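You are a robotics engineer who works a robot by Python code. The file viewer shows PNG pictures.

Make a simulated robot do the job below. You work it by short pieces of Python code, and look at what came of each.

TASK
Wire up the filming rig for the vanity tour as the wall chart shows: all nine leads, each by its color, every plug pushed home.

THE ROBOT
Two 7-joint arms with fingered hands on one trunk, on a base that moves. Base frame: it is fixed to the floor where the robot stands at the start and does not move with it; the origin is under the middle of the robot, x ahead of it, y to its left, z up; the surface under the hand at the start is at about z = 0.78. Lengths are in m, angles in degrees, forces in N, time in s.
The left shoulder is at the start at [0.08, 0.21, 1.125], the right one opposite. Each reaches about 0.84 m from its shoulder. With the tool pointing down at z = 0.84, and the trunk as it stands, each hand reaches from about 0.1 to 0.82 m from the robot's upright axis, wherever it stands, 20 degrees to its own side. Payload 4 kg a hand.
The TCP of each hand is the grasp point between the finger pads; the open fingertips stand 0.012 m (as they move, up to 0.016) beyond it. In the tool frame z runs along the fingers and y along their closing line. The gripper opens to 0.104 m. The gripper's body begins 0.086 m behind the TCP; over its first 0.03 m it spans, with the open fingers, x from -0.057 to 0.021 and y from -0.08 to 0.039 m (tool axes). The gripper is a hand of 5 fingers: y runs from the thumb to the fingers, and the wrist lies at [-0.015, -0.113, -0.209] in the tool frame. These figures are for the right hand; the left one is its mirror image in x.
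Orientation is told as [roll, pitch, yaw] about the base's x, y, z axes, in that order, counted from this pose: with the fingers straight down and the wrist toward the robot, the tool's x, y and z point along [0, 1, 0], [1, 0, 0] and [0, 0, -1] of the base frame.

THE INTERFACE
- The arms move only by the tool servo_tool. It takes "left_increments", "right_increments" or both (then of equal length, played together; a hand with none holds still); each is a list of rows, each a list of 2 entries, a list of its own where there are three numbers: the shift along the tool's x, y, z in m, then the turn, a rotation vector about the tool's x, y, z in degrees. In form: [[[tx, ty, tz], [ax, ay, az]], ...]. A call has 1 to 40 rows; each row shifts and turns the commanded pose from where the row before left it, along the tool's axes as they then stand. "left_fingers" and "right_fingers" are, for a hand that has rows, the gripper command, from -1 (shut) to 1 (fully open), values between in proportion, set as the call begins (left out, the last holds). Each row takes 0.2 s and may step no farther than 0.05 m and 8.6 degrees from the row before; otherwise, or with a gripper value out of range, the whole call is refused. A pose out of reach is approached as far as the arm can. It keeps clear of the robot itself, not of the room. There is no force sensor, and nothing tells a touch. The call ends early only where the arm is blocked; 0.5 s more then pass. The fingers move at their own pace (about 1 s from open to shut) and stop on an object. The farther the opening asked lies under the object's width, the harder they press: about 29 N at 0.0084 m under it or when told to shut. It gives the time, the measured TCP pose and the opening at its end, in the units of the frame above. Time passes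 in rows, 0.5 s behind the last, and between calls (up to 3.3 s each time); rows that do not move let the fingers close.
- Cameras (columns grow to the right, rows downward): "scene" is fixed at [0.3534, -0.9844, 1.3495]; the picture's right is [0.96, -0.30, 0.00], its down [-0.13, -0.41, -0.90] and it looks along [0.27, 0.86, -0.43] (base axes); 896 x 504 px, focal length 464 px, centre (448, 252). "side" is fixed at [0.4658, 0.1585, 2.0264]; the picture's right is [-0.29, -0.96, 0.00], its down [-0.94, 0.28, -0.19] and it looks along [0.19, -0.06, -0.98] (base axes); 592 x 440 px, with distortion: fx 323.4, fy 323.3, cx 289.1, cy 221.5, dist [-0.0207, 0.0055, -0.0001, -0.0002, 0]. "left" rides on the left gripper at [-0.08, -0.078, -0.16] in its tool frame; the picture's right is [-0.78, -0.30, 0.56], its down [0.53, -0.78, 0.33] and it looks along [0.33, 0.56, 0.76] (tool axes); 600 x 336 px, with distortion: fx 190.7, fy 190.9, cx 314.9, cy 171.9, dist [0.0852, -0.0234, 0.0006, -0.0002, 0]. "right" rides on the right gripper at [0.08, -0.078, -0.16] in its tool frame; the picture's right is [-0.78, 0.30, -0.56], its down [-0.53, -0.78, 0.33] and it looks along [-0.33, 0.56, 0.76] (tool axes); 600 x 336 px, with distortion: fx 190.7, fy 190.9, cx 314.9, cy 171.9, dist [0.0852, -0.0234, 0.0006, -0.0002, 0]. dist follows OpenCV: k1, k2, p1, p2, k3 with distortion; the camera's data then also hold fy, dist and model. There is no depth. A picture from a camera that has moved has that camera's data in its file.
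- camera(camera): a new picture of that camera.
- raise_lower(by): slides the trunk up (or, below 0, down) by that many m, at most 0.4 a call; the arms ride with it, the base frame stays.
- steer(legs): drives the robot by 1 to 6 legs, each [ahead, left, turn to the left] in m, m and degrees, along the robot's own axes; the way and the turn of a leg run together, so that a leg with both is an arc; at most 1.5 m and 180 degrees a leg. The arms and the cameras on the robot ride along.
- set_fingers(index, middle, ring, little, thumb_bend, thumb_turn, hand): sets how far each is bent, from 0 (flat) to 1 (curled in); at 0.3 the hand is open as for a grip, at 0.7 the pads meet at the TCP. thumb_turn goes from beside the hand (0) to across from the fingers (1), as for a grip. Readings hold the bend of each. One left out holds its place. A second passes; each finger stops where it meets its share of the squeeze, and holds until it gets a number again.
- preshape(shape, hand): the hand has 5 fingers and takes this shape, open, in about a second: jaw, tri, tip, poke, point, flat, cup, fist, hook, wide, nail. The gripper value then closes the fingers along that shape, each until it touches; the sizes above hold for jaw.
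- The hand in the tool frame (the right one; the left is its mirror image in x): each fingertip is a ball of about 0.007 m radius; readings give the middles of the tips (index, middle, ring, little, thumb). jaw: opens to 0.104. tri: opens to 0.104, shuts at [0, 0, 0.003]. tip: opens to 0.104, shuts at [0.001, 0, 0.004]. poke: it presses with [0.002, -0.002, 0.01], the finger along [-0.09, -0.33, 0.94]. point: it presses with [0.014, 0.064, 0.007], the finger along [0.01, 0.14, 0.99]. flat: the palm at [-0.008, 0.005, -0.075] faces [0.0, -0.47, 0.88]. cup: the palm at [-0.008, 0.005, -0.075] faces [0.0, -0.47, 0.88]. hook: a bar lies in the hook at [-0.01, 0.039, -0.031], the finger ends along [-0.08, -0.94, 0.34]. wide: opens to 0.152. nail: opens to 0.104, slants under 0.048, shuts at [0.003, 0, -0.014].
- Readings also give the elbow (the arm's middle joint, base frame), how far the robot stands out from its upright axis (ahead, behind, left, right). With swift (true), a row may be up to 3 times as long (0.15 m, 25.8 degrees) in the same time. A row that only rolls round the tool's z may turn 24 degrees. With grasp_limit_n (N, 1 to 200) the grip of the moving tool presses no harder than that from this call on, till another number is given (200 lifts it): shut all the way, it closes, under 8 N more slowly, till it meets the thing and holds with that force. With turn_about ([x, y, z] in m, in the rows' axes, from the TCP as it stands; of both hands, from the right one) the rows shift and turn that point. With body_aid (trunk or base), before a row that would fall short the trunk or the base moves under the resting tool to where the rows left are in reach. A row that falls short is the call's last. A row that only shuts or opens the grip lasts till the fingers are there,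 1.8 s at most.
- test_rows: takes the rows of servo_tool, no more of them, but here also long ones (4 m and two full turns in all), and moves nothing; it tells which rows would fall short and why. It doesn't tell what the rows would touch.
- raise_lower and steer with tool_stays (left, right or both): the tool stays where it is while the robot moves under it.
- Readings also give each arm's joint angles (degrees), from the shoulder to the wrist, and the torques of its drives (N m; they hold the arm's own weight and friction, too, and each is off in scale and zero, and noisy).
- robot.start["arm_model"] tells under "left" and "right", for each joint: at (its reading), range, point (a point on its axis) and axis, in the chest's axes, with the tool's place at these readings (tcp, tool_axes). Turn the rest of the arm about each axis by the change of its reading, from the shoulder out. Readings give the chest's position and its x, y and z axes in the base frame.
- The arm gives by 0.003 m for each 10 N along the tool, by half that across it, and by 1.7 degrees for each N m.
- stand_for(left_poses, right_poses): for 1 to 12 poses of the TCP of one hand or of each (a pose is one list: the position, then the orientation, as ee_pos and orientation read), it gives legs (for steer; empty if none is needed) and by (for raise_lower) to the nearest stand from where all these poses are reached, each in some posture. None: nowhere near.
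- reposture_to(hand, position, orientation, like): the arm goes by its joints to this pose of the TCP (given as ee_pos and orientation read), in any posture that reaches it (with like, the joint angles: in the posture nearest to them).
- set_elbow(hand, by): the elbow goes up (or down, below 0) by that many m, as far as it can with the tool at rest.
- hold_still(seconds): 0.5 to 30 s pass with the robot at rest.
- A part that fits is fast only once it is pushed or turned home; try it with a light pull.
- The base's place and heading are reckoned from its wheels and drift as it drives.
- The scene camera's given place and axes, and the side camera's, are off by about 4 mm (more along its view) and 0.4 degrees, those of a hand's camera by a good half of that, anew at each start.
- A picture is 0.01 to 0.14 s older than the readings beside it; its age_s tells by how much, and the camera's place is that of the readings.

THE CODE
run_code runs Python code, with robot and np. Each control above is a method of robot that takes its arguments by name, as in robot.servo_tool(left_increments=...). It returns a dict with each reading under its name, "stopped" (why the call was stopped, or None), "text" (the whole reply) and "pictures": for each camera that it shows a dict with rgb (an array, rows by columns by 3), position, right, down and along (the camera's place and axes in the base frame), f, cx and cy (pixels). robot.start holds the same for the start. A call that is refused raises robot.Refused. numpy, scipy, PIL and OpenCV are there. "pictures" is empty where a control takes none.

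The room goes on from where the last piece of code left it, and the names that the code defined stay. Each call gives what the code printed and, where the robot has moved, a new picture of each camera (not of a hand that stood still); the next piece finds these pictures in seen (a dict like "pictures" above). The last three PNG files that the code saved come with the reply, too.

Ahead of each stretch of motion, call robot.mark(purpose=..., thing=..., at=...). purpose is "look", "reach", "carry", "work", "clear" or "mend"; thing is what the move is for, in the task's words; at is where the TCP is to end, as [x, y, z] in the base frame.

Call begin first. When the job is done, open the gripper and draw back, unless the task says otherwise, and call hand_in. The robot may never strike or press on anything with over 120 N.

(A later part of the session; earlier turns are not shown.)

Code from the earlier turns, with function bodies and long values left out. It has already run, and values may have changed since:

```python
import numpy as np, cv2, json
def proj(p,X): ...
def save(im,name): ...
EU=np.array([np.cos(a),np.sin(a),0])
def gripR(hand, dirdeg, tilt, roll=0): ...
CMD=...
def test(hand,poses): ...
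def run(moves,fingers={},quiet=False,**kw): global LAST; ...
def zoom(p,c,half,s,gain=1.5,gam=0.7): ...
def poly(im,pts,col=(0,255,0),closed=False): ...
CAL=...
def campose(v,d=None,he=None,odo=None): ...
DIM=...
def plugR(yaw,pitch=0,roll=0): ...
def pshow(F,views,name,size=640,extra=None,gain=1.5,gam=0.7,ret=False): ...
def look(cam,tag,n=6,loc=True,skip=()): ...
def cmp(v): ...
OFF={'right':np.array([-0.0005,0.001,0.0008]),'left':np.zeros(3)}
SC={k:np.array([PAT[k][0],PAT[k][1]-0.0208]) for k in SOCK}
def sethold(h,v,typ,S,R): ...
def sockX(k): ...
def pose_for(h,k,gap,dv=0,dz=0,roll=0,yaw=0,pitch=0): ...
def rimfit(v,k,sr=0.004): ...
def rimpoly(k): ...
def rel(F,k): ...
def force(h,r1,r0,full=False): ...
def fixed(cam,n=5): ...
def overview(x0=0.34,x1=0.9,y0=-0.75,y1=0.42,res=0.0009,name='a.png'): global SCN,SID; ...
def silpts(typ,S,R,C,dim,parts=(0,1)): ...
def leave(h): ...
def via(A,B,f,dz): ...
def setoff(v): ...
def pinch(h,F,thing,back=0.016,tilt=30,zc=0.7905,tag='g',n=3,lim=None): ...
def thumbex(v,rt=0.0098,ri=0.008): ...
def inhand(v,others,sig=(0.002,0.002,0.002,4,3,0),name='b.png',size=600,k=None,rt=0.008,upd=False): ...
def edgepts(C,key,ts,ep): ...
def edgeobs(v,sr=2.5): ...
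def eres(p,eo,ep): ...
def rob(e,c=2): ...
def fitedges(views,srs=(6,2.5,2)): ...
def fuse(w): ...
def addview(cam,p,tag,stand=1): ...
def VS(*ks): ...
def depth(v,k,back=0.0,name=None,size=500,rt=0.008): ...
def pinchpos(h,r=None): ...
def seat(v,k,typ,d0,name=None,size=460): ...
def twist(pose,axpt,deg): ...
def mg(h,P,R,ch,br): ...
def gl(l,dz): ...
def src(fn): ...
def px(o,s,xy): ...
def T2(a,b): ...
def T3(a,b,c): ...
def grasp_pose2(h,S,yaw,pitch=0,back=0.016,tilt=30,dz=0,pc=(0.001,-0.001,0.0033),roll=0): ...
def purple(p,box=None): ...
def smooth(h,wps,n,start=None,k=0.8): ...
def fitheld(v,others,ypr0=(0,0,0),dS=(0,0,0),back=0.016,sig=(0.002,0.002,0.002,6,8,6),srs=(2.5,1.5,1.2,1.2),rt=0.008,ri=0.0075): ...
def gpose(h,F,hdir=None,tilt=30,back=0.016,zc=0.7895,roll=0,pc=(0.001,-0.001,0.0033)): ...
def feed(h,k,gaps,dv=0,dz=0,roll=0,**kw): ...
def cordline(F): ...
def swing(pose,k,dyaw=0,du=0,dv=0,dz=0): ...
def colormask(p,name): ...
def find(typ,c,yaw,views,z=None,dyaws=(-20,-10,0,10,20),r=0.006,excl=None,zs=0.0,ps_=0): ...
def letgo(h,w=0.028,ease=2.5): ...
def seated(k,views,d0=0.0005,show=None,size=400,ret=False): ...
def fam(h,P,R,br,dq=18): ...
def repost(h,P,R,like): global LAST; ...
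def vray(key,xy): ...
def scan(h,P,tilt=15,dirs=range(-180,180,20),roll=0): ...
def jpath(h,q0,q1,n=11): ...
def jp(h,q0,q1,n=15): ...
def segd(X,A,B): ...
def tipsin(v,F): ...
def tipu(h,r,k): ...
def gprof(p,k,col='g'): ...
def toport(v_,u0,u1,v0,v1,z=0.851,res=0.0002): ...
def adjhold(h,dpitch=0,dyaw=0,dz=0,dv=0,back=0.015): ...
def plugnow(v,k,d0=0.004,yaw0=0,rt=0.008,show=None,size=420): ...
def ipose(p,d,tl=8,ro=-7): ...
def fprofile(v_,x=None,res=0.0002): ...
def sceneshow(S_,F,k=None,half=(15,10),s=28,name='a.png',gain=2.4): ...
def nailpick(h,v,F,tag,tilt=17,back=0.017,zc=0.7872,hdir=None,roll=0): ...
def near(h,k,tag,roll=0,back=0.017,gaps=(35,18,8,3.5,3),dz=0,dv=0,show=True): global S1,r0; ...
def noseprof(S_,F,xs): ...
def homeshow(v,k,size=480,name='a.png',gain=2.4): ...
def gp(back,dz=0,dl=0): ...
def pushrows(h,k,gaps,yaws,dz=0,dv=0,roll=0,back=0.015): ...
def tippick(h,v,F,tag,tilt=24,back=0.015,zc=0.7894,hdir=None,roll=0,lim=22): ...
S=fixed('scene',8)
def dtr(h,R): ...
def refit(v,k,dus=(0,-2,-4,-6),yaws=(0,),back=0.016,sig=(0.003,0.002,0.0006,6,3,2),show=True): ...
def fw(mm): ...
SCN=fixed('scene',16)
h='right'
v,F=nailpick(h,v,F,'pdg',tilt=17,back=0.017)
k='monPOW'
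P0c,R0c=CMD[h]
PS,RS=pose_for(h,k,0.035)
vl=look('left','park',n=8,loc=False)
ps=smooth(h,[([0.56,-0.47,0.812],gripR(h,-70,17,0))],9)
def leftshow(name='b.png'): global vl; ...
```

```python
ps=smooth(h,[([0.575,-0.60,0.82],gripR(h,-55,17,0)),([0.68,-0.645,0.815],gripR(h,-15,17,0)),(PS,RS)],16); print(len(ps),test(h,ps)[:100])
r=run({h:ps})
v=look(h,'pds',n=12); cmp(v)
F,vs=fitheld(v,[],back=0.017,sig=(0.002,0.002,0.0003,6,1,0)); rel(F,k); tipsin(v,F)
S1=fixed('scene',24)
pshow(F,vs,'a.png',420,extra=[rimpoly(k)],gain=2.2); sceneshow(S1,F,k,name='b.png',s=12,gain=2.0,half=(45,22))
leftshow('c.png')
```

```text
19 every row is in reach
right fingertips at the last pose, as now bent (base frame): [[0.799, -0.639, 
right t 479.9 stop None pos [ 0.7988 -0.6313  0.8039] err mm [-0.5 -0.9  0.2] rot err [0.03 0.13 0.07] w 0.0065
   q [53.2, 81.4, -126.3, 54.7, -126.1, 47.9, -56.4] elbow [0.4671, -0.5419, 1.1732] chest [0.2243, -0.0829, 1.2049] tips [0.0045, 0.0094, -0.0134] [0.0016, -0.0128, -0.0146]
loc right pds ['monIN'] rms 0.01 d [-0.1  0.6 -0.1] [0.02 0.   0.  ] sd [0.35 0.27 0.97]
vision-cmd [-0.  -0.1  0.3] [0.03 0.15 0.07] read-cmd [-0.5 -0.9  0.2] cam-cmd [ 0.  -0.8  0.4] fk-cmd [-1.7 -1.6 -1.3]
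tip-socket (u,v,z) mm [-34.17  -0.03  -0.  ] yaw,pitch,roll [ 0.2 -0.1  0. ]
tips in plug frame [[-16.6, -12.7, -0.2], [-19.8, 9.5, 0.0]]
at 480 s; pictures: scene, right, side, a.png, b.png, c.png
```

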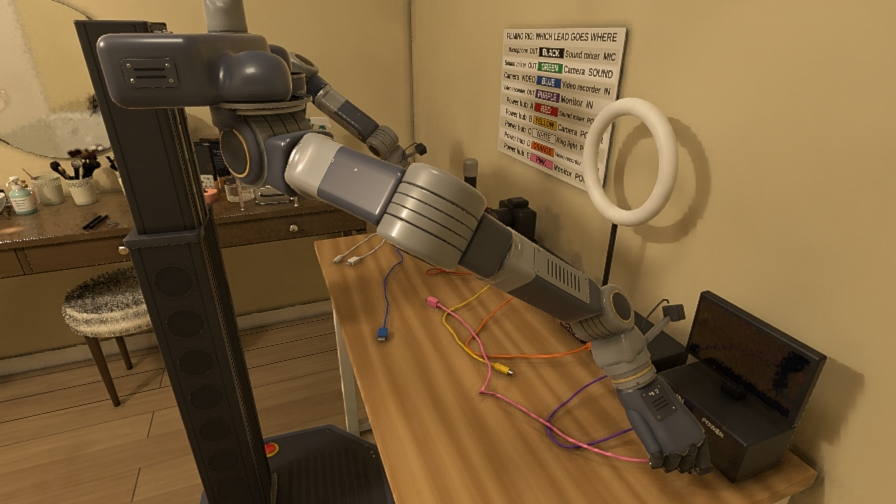

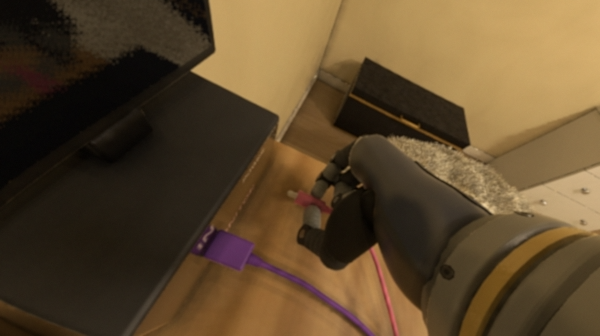

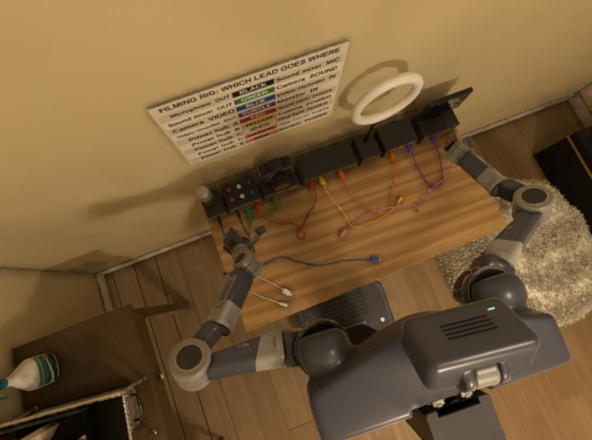

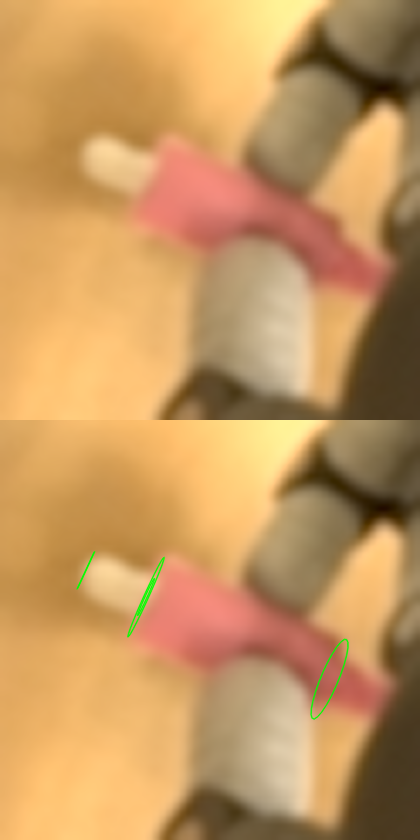

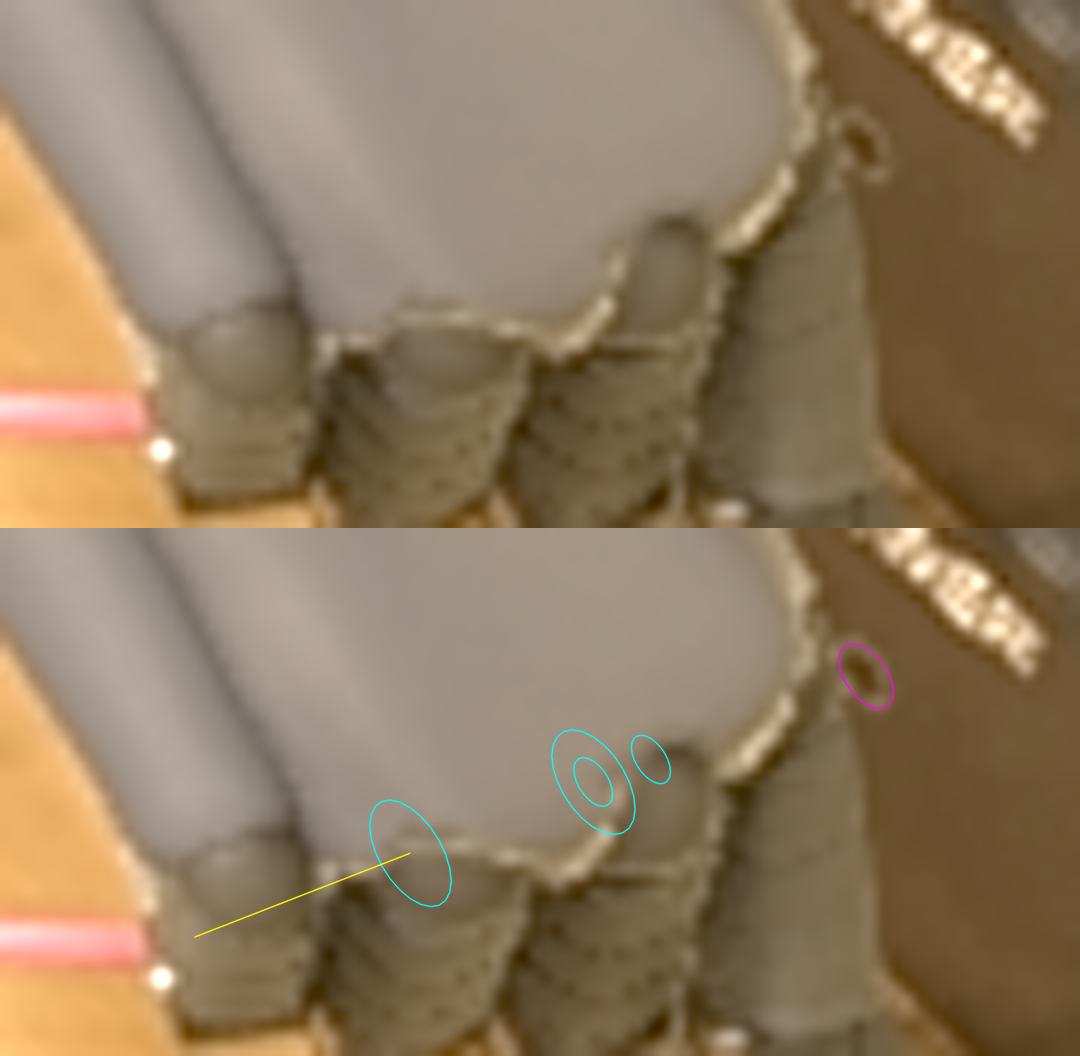

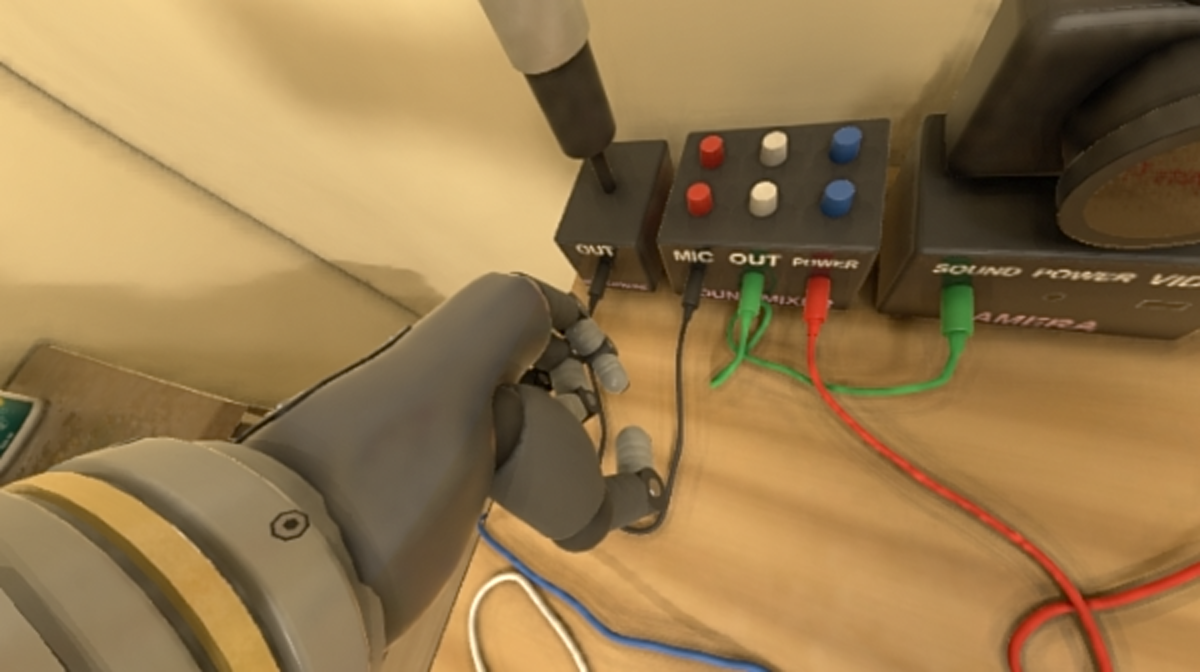

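```python
v=look(h,'pds2',n=30); p=campose(v)
ims=[]
for cam,pp,hf,s in [(h,p,(16,16),16),('scene',SCN,(16,16),16)]:
    c=proj(pp,sockX('monPOW'))[0]; im,f,o=zoom(pp,c,hf,s,2.6,0.7); raw=im.copy(); poly(im,f(proj(pp,rimpoly('monPOW'))),(0,255,255)); ims.append(np.vstack([raw,im]))
save(np.hstack(ims),'a.png')
S0=S
for pp in (S0,):
    Fi=dict(typ='hdmi',S=sockX('monIN'),R=plugR(CAL['ang'],0,0),dim=np.array(DIM['hdmi']))
    pshow(Fi,[('scene',pp),(h,p)],'b.png',480,gain=2.0)
    seated('monIN',[('scene',pp)]); seated('monIN',[(h,p)]); seated('monIN',[('scene',pp),(h,p)])
print(SC['monPOW'],SC['monIN'],SC['recPOW'])
```

```text
loc right pds2 ['monIN'] rms 0.01 d [-0.1  0.6 -0.1] [0.02 0.   0.  ] sd [0.35 0.27 0.97]
monIN shoulder gap mm -0.1 +- 0.9 sc 0.38 tip-socket (u,v,z) mm [9.04 0.37 0.97] yaw,pitch,roll [-0.9  2.7  0. ]
monIN shoulder gap mm 1.3 +- 0.1 sc 0.18 tip-socket (u,v,z) mm [ 7.72 -0.04  0.68] yaw,pitch,roll [-0.2  1.7  0. ]
monIN shoulder gap mm 1.0 +- 0.1 sc 0.3 tip-socket (u,v,z) mm [7.94 0.03 1.82] yaw,pitch,roll [-0.2  2.8  0. ]
[-0.6858  0.8183] [-0.626   0.8183] [-0.4413  0.8183]
at 480 s; pictures: a.png, b.png
```

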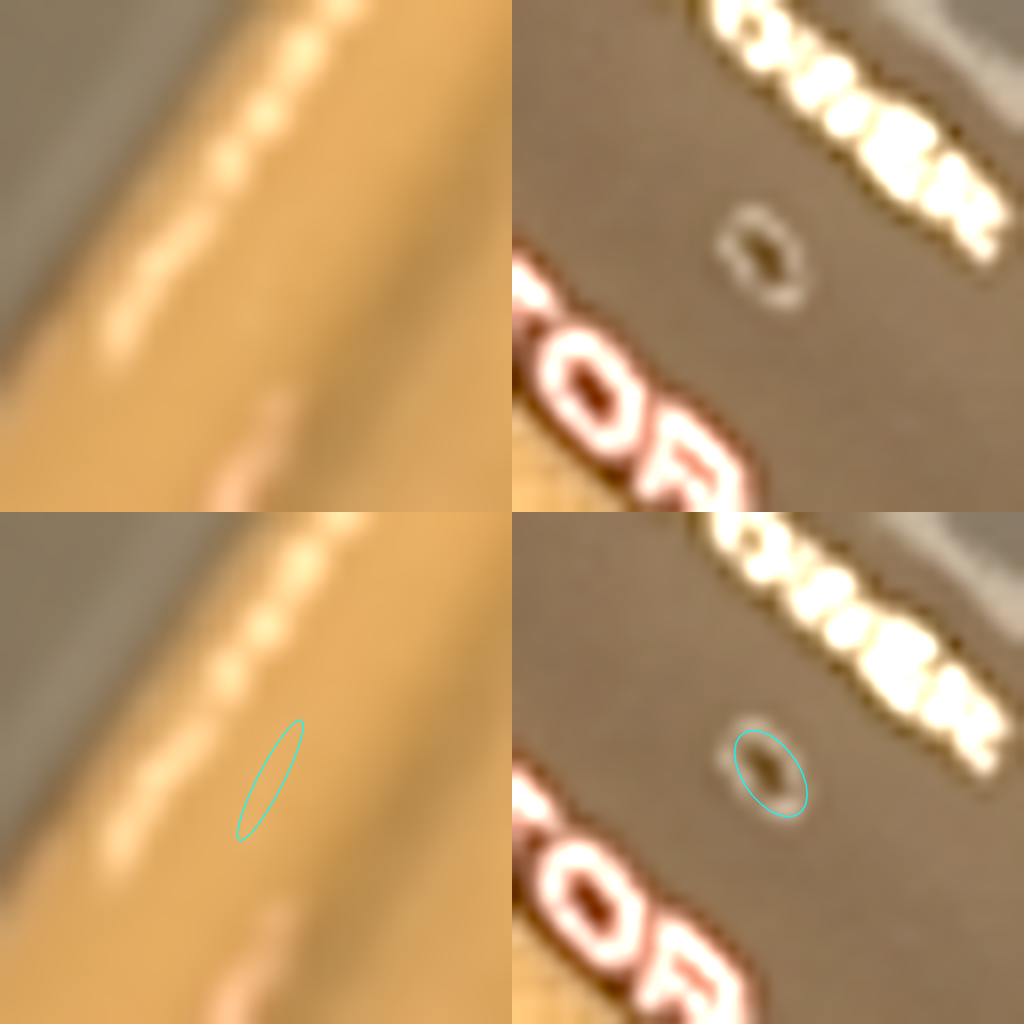

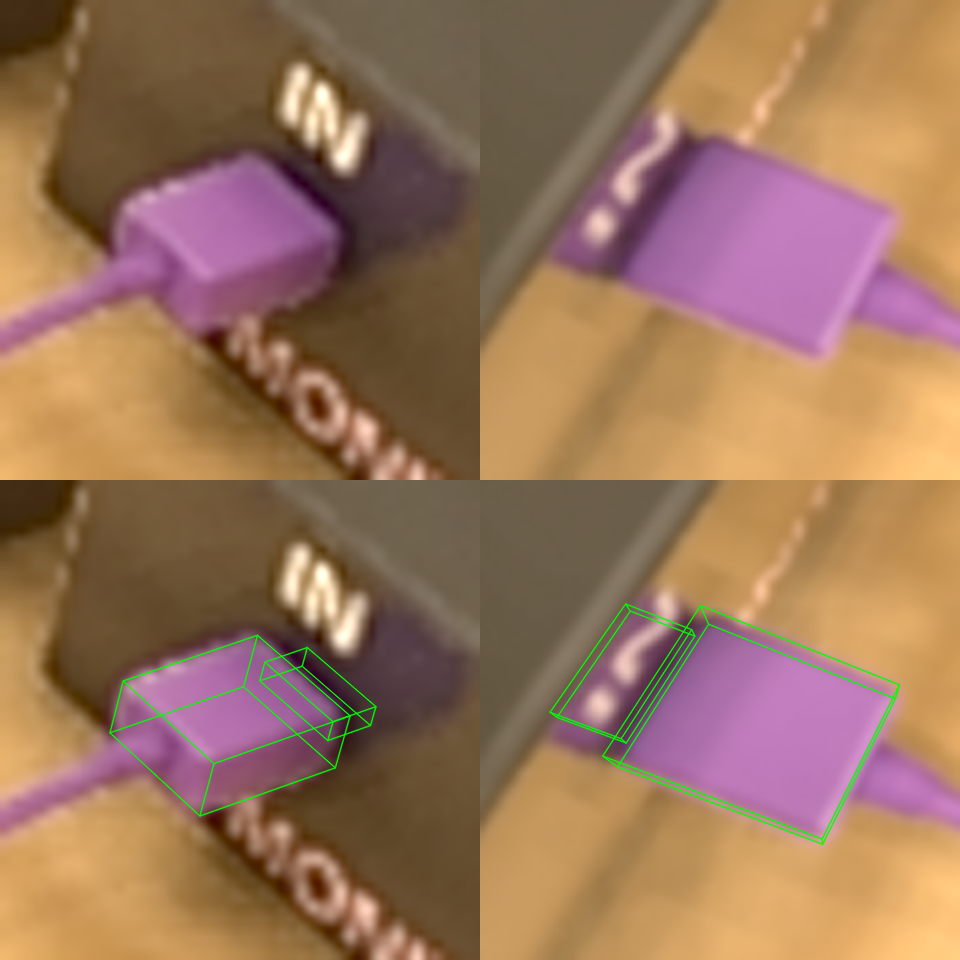

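```python
F,vs=fitheld(v,[],back=0.017,sig=(0.002,0.002,0.0003,6,1,0)); rel(F,k)
sethold(h,v,'dc',F['S'],F['R']); setoff(v); print(OFF[h])
r0=feed(h,k,[24,11,3.5,3],quiet=True); tipu(h,r0,k)
v=look(h,'pdn',n=16,loc=False); cmp(v)
F,vs=fitheld(v,[],back=0.017,sig=(0.002,0.002,0.0003,6,1,0)); rel(F,k)
pshow(F,vs,'a.png',420,extra=[rimpoly(k)],gain=2.2)
```

```text
tip-socket (u,v,z) mm [-34.26  -0.02  -0.  ] yaw,pitch,roll [ 0.4 -0.1  0. ]
[-0.     -0.0001  0.0003]
  tip by reading (u,v,z) mm [-4.1 -0.9 -0.8] w 0.0065 [0.0045, 0.0094, -0.0134] [0.0016, -0.0128, -0.0146]
vision-cmd [-1.  -0.5 -0.2] [ 0.    0.2  -0.16] read-cmd [-1.1 -1.  -0.4] cam-cmd [-1.  -0.5 -0.2] fk-cmd [-2.1 -2.  -0.7]
tip-socket (u,v,z) mm [-3.7  -0.19 -0.56] yaw,pitch,roll [ 0.  -0.2  0. ]
at 481 s; pictures: scene, right, side, a.png
```

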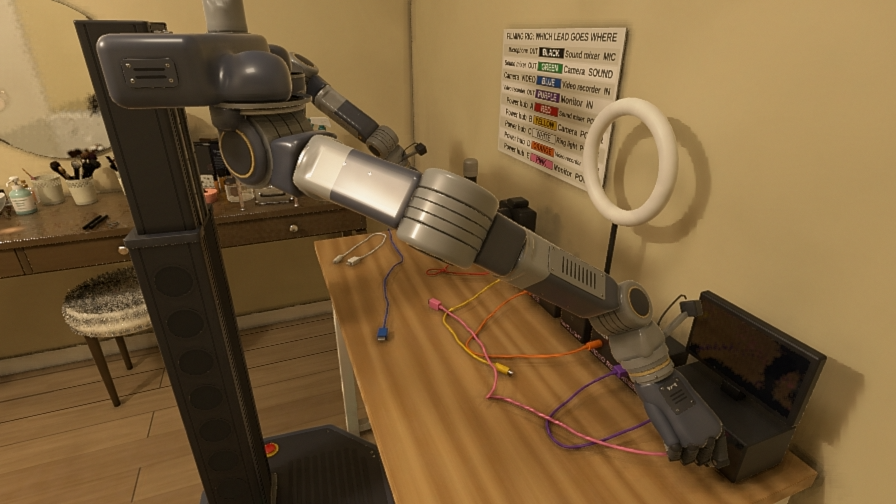

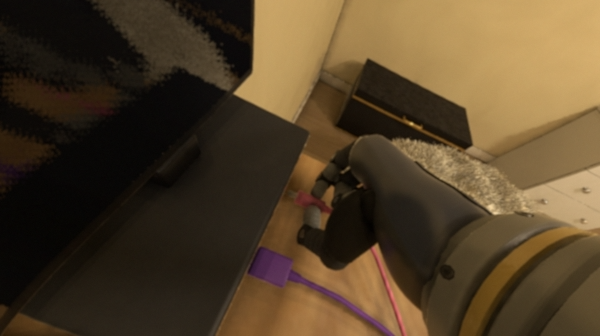

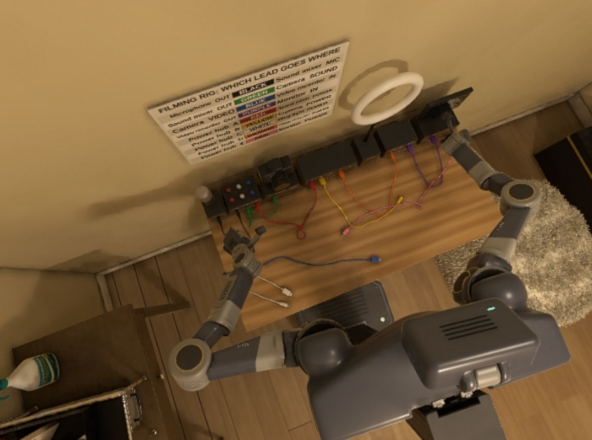

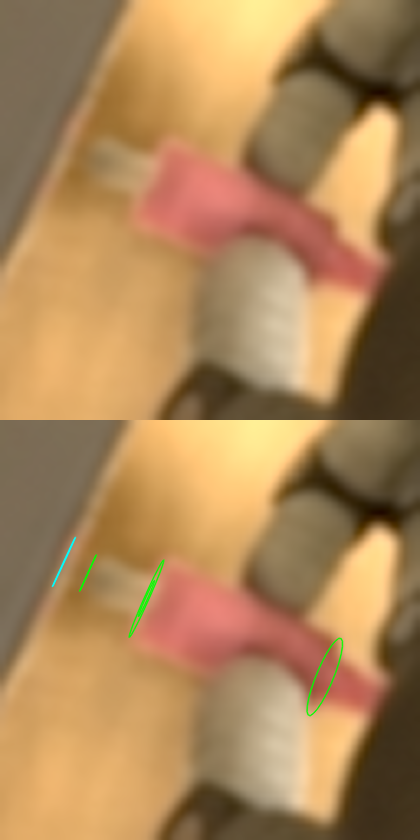

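```python
robot.mark(purpose='work',thing='push the pink plug into the monitor POWER socket',at=[float(x) for x in pose_for(h,k,-0.009)[0]])
r=feed(h,k,[1,-1.5,-4,-5.5,-5.5],dv=0.3,dz=0.7,quiet=True); tipu(h,r,k); force(h,r,r0)
v=look(h,'pdin',n=16,loc=False); cmp(v)
F,vs=fitheld(v,[],back=0.017,sig=(0.003,0.002,0.0003,6,1,0)); rel(F,k)
pshow(F,vs,'a.png',420,extra=[rimpoly(k)],gain=2.2)
```

```text
tip by reading (u,v,z) mm [ 3.7 -0.2  1.3] w 0.0065 [0.0045, 0.0094, -0.0134] [0.0012, -0.0125, -0.0161]
hand pushes (u,v,z) N [2.6 0.3 0.4] resid [-0.26 -0.09  0.12 -0.29  0.05  0.02 -0.03]
vision-cmd [-1.9 -1.3  0.3] [-0.08  0.22 -0.2 ] read-cmd [-1.9 -0.7  1. ] cam-cmd [-1.9 -1.3  0.3] fk-cmd [-3.9 -0.1  1.2]
tip-socket (u,v,z) mm [ 2.99 -0.59  0.68] yaw,pitch,roll [ 1.1 -0.3 -0.1]
at 482 s; pictures: scene, right, side, a.png
```

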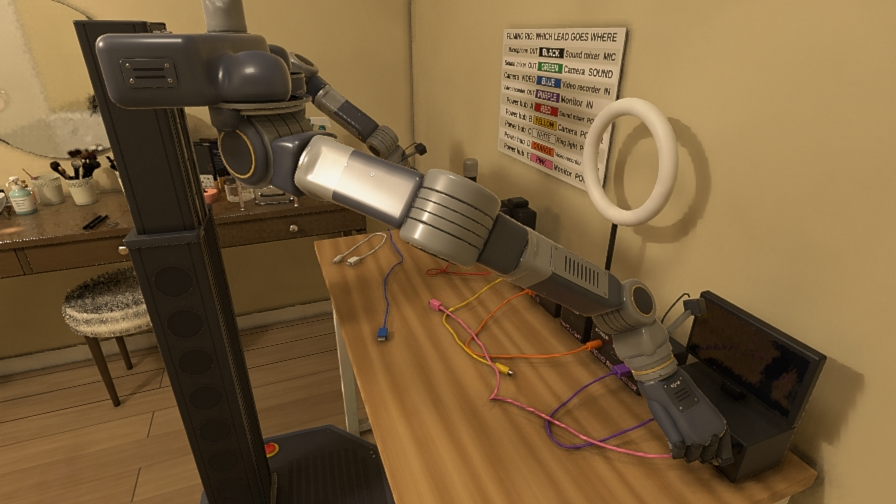

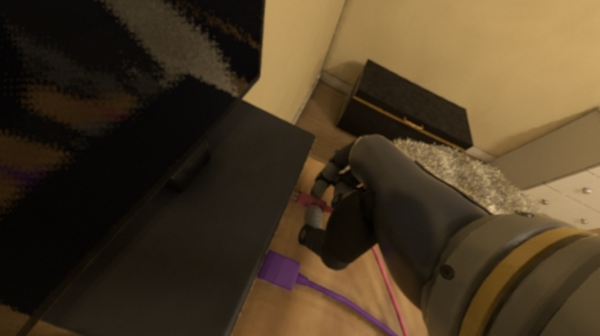

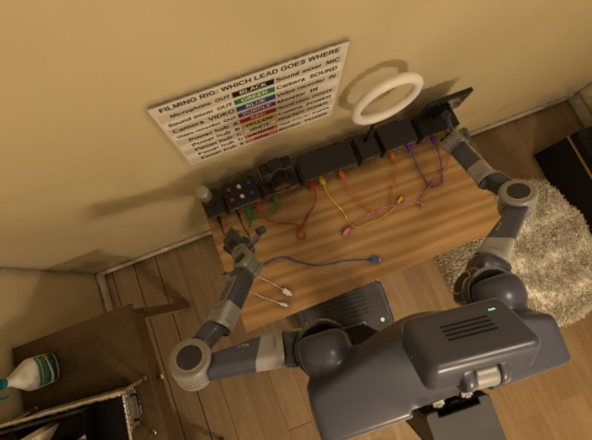

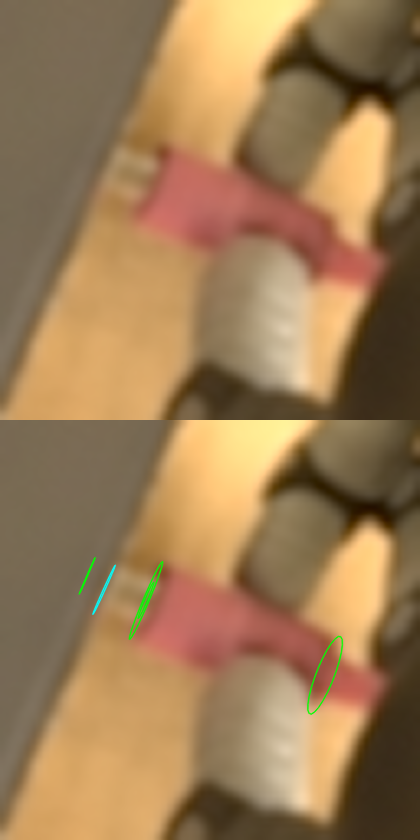

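```python
ps=pushrows(h,k,[-8,-11],[-1,-2],dz=0.8,dv=0.8)+pushrows(h,k,[-14,-17,-19,-19],[-2.8,-3.3,-3.5,-3.5],dz=1.2,dv=1.2)
r=run({h:ps},quiet=True); tipu(h,r,k); force(h,r,r0)
v=look(h,'pdin2',n=16,loc=False); cmp(v); homeshow(v,k)
```

```text
tip by reading (u,v,z) mm [11.1 -1.5  0.8] w 0.0065 [0.0045, 0.0094, -0.0134] [-0.0021, -0.0122, -0.016]
hand pushes (u,v,z) N [15.5 -0.2 -0.1] resid [ 0.23  0.59 -0.37  0.2  -0.04 -0.07 -0.09]
vision-cmd [-7.7 -2.2 -0.9] [-0.15 -0.03 -0.53] read-cmd [-7.8 -1.8 -0.2] cam-cmd [-7.7 -2.2 -0.9] fk-cmd [-7.8 -2.5  1.2]
tips in plug frame [[-15.2, -12.7, -0.1], [-20.8, 9.3, 0.3]]
at 484 s; pictures: scene, right, side, a.png
```

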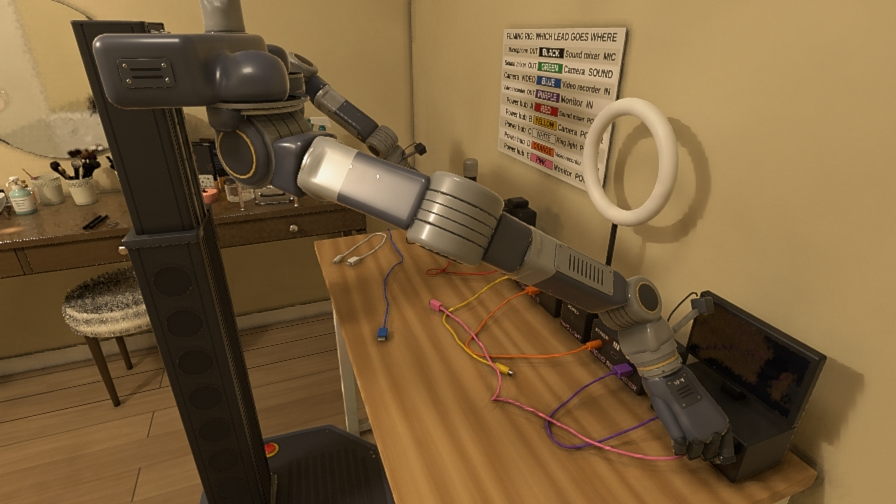

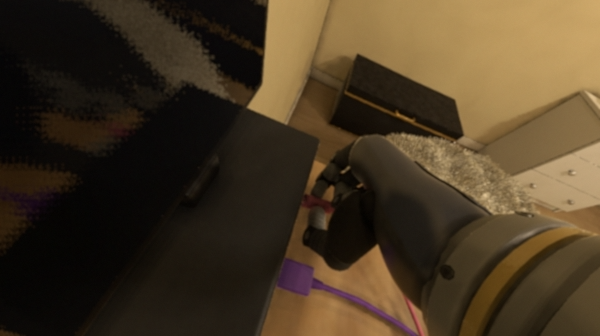

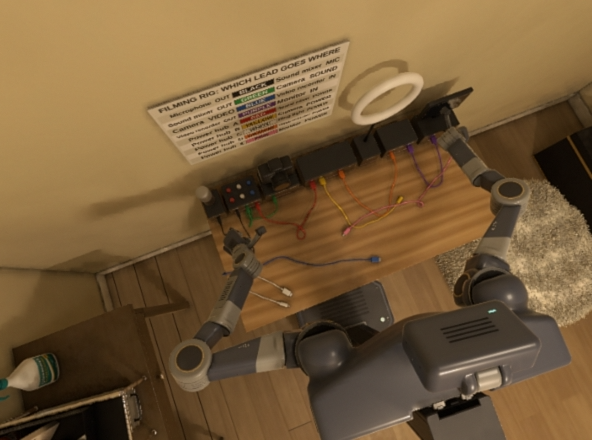

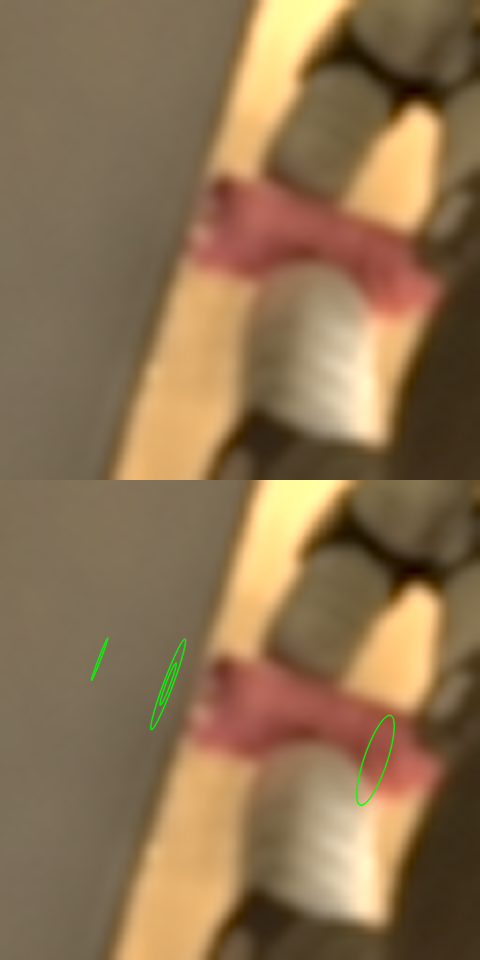

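```python
ps=pushrows(h,k,[-18.5],[-4],dz=1.4,dv=2.3)+pushrows(h,k,[-18.5],[-4.5],dz=1.8,dv=3.3)+pushrows(h,k,[-19,-19],[-4.5,-4.5],dz=2.4,dv=3.3)
r=run({h:ps},quiet=True); tipu(h,r,k); force(h,r,r0)
v=look(h,'pdin3',n=16,loc=False); cmp(v); homeshow(v,k)
```

```text
tip by reading (u,v,z) mm [13.  -1.2  2.7] w 0.0066 [0.0045, 0.0094, -0.0134] [0.0003, -0.0123, -0.0156]
hand pushes (u,v,z) N [11.8  1.1  1.4] resid [-0.12  0.61 -0.29 -0.24  0.05 -0.06 -0.13]
vision-cmd [-6.8 -2.9 -0.4] [-0.35  0.28 -0.16] read-cmd [-5.9 -3.2  0.7] cam-cmd [-6.8 -2.9 -0.4] fk-cmd [-7.4 -3.7  0.5]
tips in plug frame [[-14.4, -11.3, 1.6], [-17.3, 10.7, 2.3]]
at 485 s; pictures: scene, side, a.png
```

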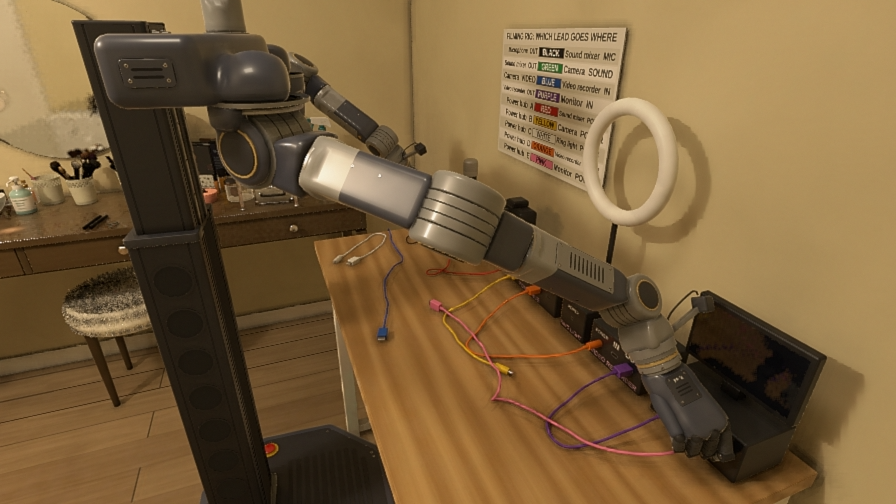

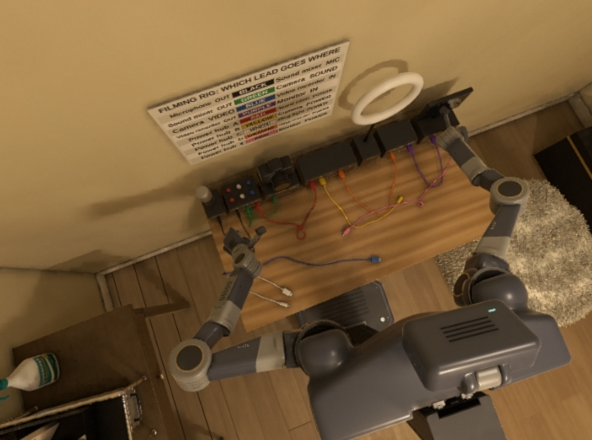

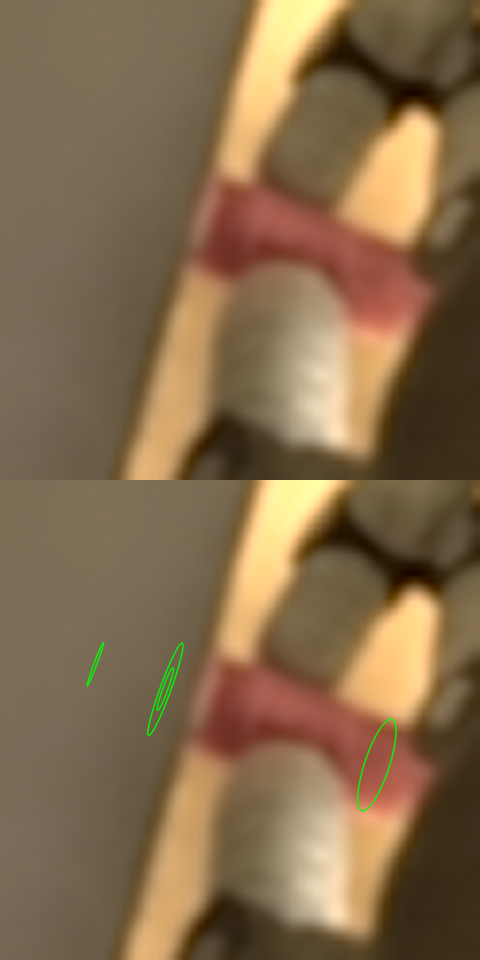

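```python
ps=pushrows(h,k,[-19,-20.5,-22,-23,-23],[-4.5,-4.5,-4.5,-4.5,-4.5],dz=1.8,dv=3.3)
r=run({h:ps},{h:-1},quiet=True,grasp_limit_n=24); tipu(h,r,k); force(h,r,r0)
v=look(h,'pdin4',n=16,loc=False); cmp(v); homeshow(v,k)
```

```text
tip by reading (u,v,z) mm [16.3 -0.8  2.8] w 0.0065 [0.0045, 0.0094, -0.0134] [0.0003, -0.0123, -0.0156]
hand pushes (u,v,z) N [12.8 -0.6 -1.1] resid [-0.51  0.42 -0.47 -0.27  0.02 -0.02 -0.08]
vision-cmd [-6.9 -3.   0.8] [-0.4   0.31 -0.21] read-cmd [-6.6 -2.9  1.4] cam-cmd [-6.9 -3.   0.8] fk-cmd [-7.4 -2.5  1. ]
tips in plug frame [[-10.6, -11.4, 2.2], [-13.5, 10.6, 2.8]]
at 486 s; pictures: scene, right, side, a.png
```

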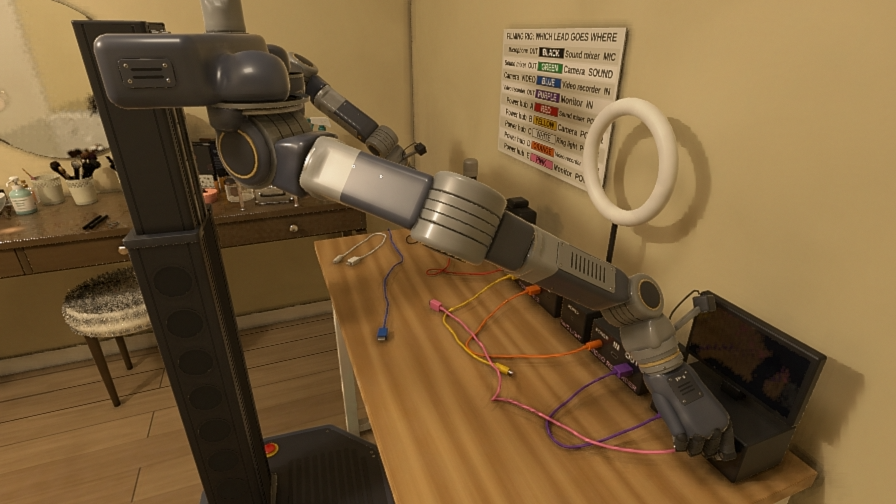

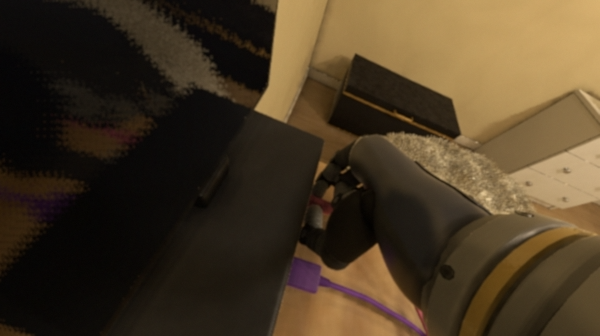

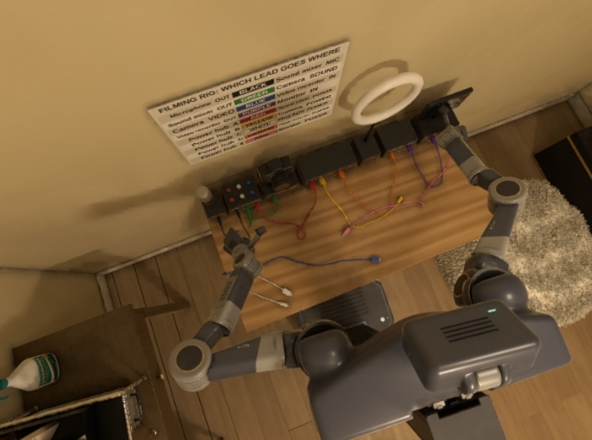

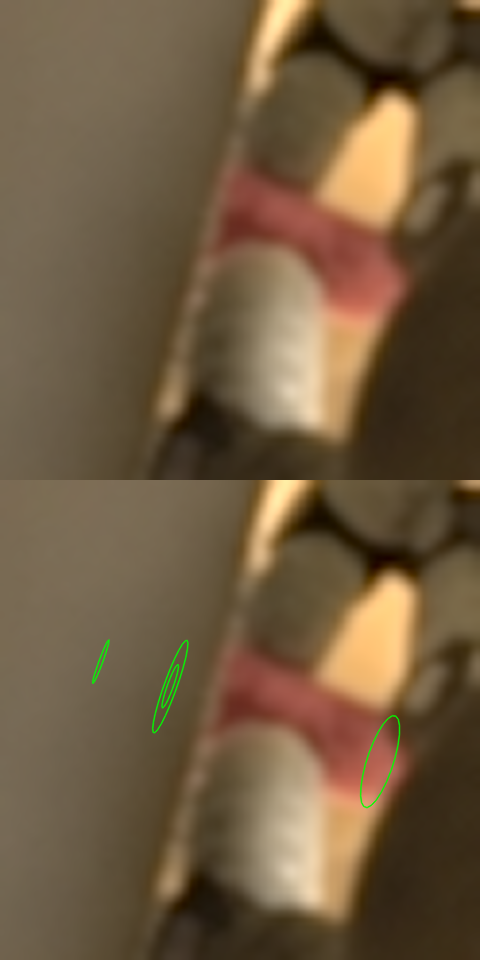

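```python
ps=pushrows(h,k,[-19],[-3.5],dz=1.6,dv=2.2)+pushrows(h,k,[-15],[-2],dz=1.4,dv=1)+pushrows(h,k,[-11.5,-11.5],[-1,-1],dz=1.4,dv=0.3)
r=run({h:ps},quiet=True); tipu(h,r,k); force(h,r,r0)
v=look(h,'pdpull',n=16,loc=False); cmp(v); homeshow(v,k)
```

```text
tip by reading (u,v,z) mm [13.6  1.8  1.3] w 0.0056 [0.0045, 0.0094, -0.0134] [0.0043, -0.0121, -0.0161]
hand pushes (u,v,z) N [-2.  -1.  -1.3] resid [ 0.26  0.4  -0.39  0.41  0.05 -0.    0.12]
vision-cmd [1.9 2.2 0.1] [-0.2   0.18  0.24] read-cmd [1.9 1.8 0.2] cam-cmd [1.9 2.2 0.1] fk-cmd [0.5 1.2 1.9]
tips in plug frame [[-12.1, -10.1, 1.0], [-12.8, 11.4, 3.4]]
at 487 s; pictures: scene, right, side, a.png
```

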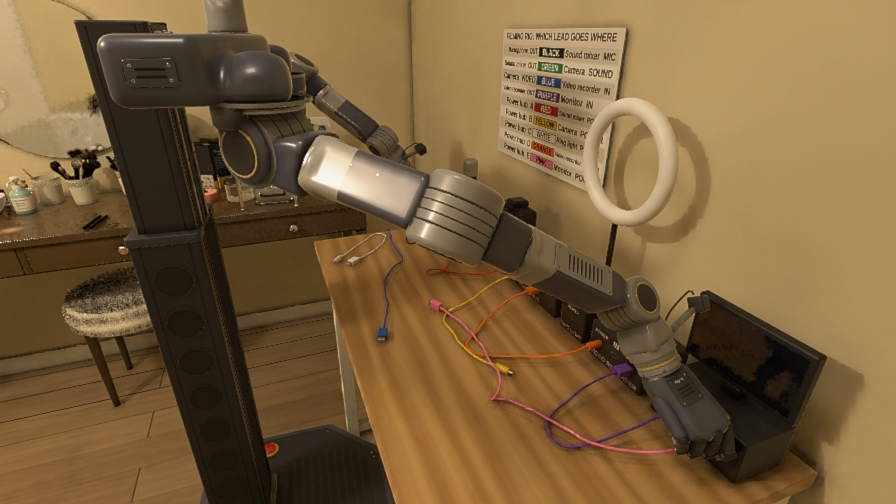

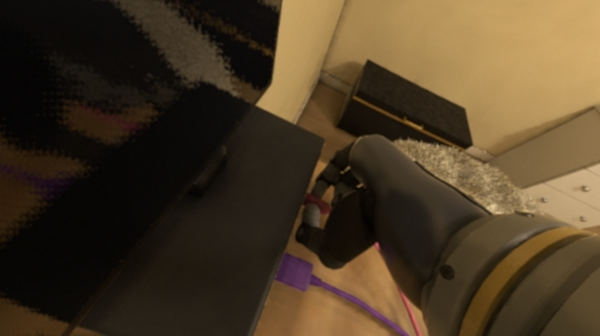

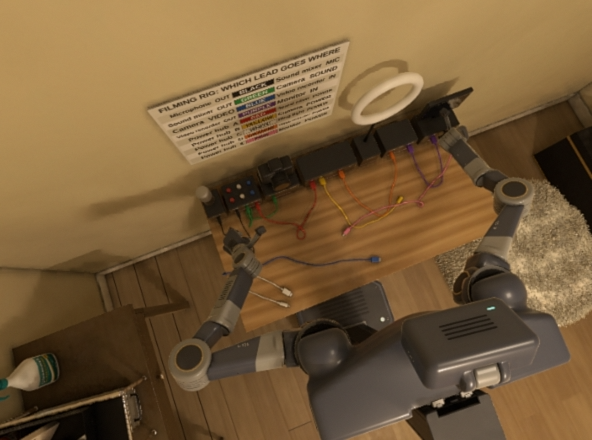

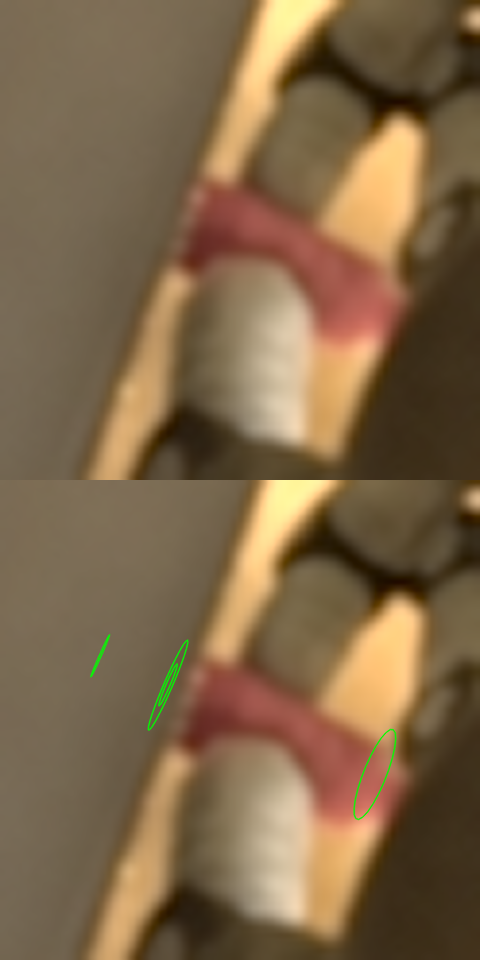

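```python
r=run({h:pushrows(h,k,[-9,-9],[-1,-1],dz=1.4,dv=0)},quiet=True); tipu(h,r,k); force(h,r,r0)
Pn,Rn=pushrows(h,k,[-12.5],[-1],dz=1.4,dv=0)[0]
Pw=np.array([0.75,-0.56,0.86])
robot.mark(purpose='clear',thing='pink plug in the monitor',at=[float(x) for x in Pw])
r=run({h:[(Pn,Rn)]*3},{h:fw(21)},quiet=True)
r=run({h:smooth(h,[(Pn+[0,0,0.022]-0.006*EU,Rn),(Pw,gripR(h,10,20,2))],7)})
v=look(h,'pdaway',n=20,loc=True); cmp(v); S1=fixed('scene',24)
seated(k,[(h,campose(v)),('scene',S1)],show='a.png')
```

```text
tip by reading (u,v,z) mm [12.2  2.1  1.5] w 0.0057 [0.0045, 0.0094, -0.0134] [0.0046, -0.0119, -0.0156]
hand pushes (u,v,z) N [-6.7 -1.  -0.7] resid [ 0.5   0.62 -0.36  0.38  0.17 -0.01  0.15]
right t 490.4 stop None pos [ 0.7481 -0.5606  0.8596] err mm [-1.9 -0.6 -0.4] rot err [-0.15  0.28 -0.39] w 0.0213
   q [63.8, 92.5, -124.8, 85.5, -132.7, 54.6, -44.5] elbow [0.4196, -0.5677, 1.2256] chest [0.2239, -0.0823, 1.2024] tips [0.0021, 0.0182, -0.0141] [0.0016, -0.0197, -0.0149]
loc right pdaway ['recOUT', 'monIN'] rms 0.01 d [ 0.7 -0.1  0.1] [-0.   -0.03 -0.01] sd [0.37 0.38 0.38]
vision-cmd [-1.   0.2 -1.1] [-0.2   0.25 -0.35] read-cmd [-1.9 -0.6 -0.4] cam-cmd [-1.8  0.3 -1.2] fk-cmd [-3.1 -1.5  0.3]
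monPOW shoulder gap mm 1.0 +- 0.3 sc 0.41 tip-socket (u,v,z) mm [ 8.02 -0.32  0.91] yaw,pitch,roll [-1.6  3.  -0. ]
at 490 s; pictures: scene, right, side, a.png
```

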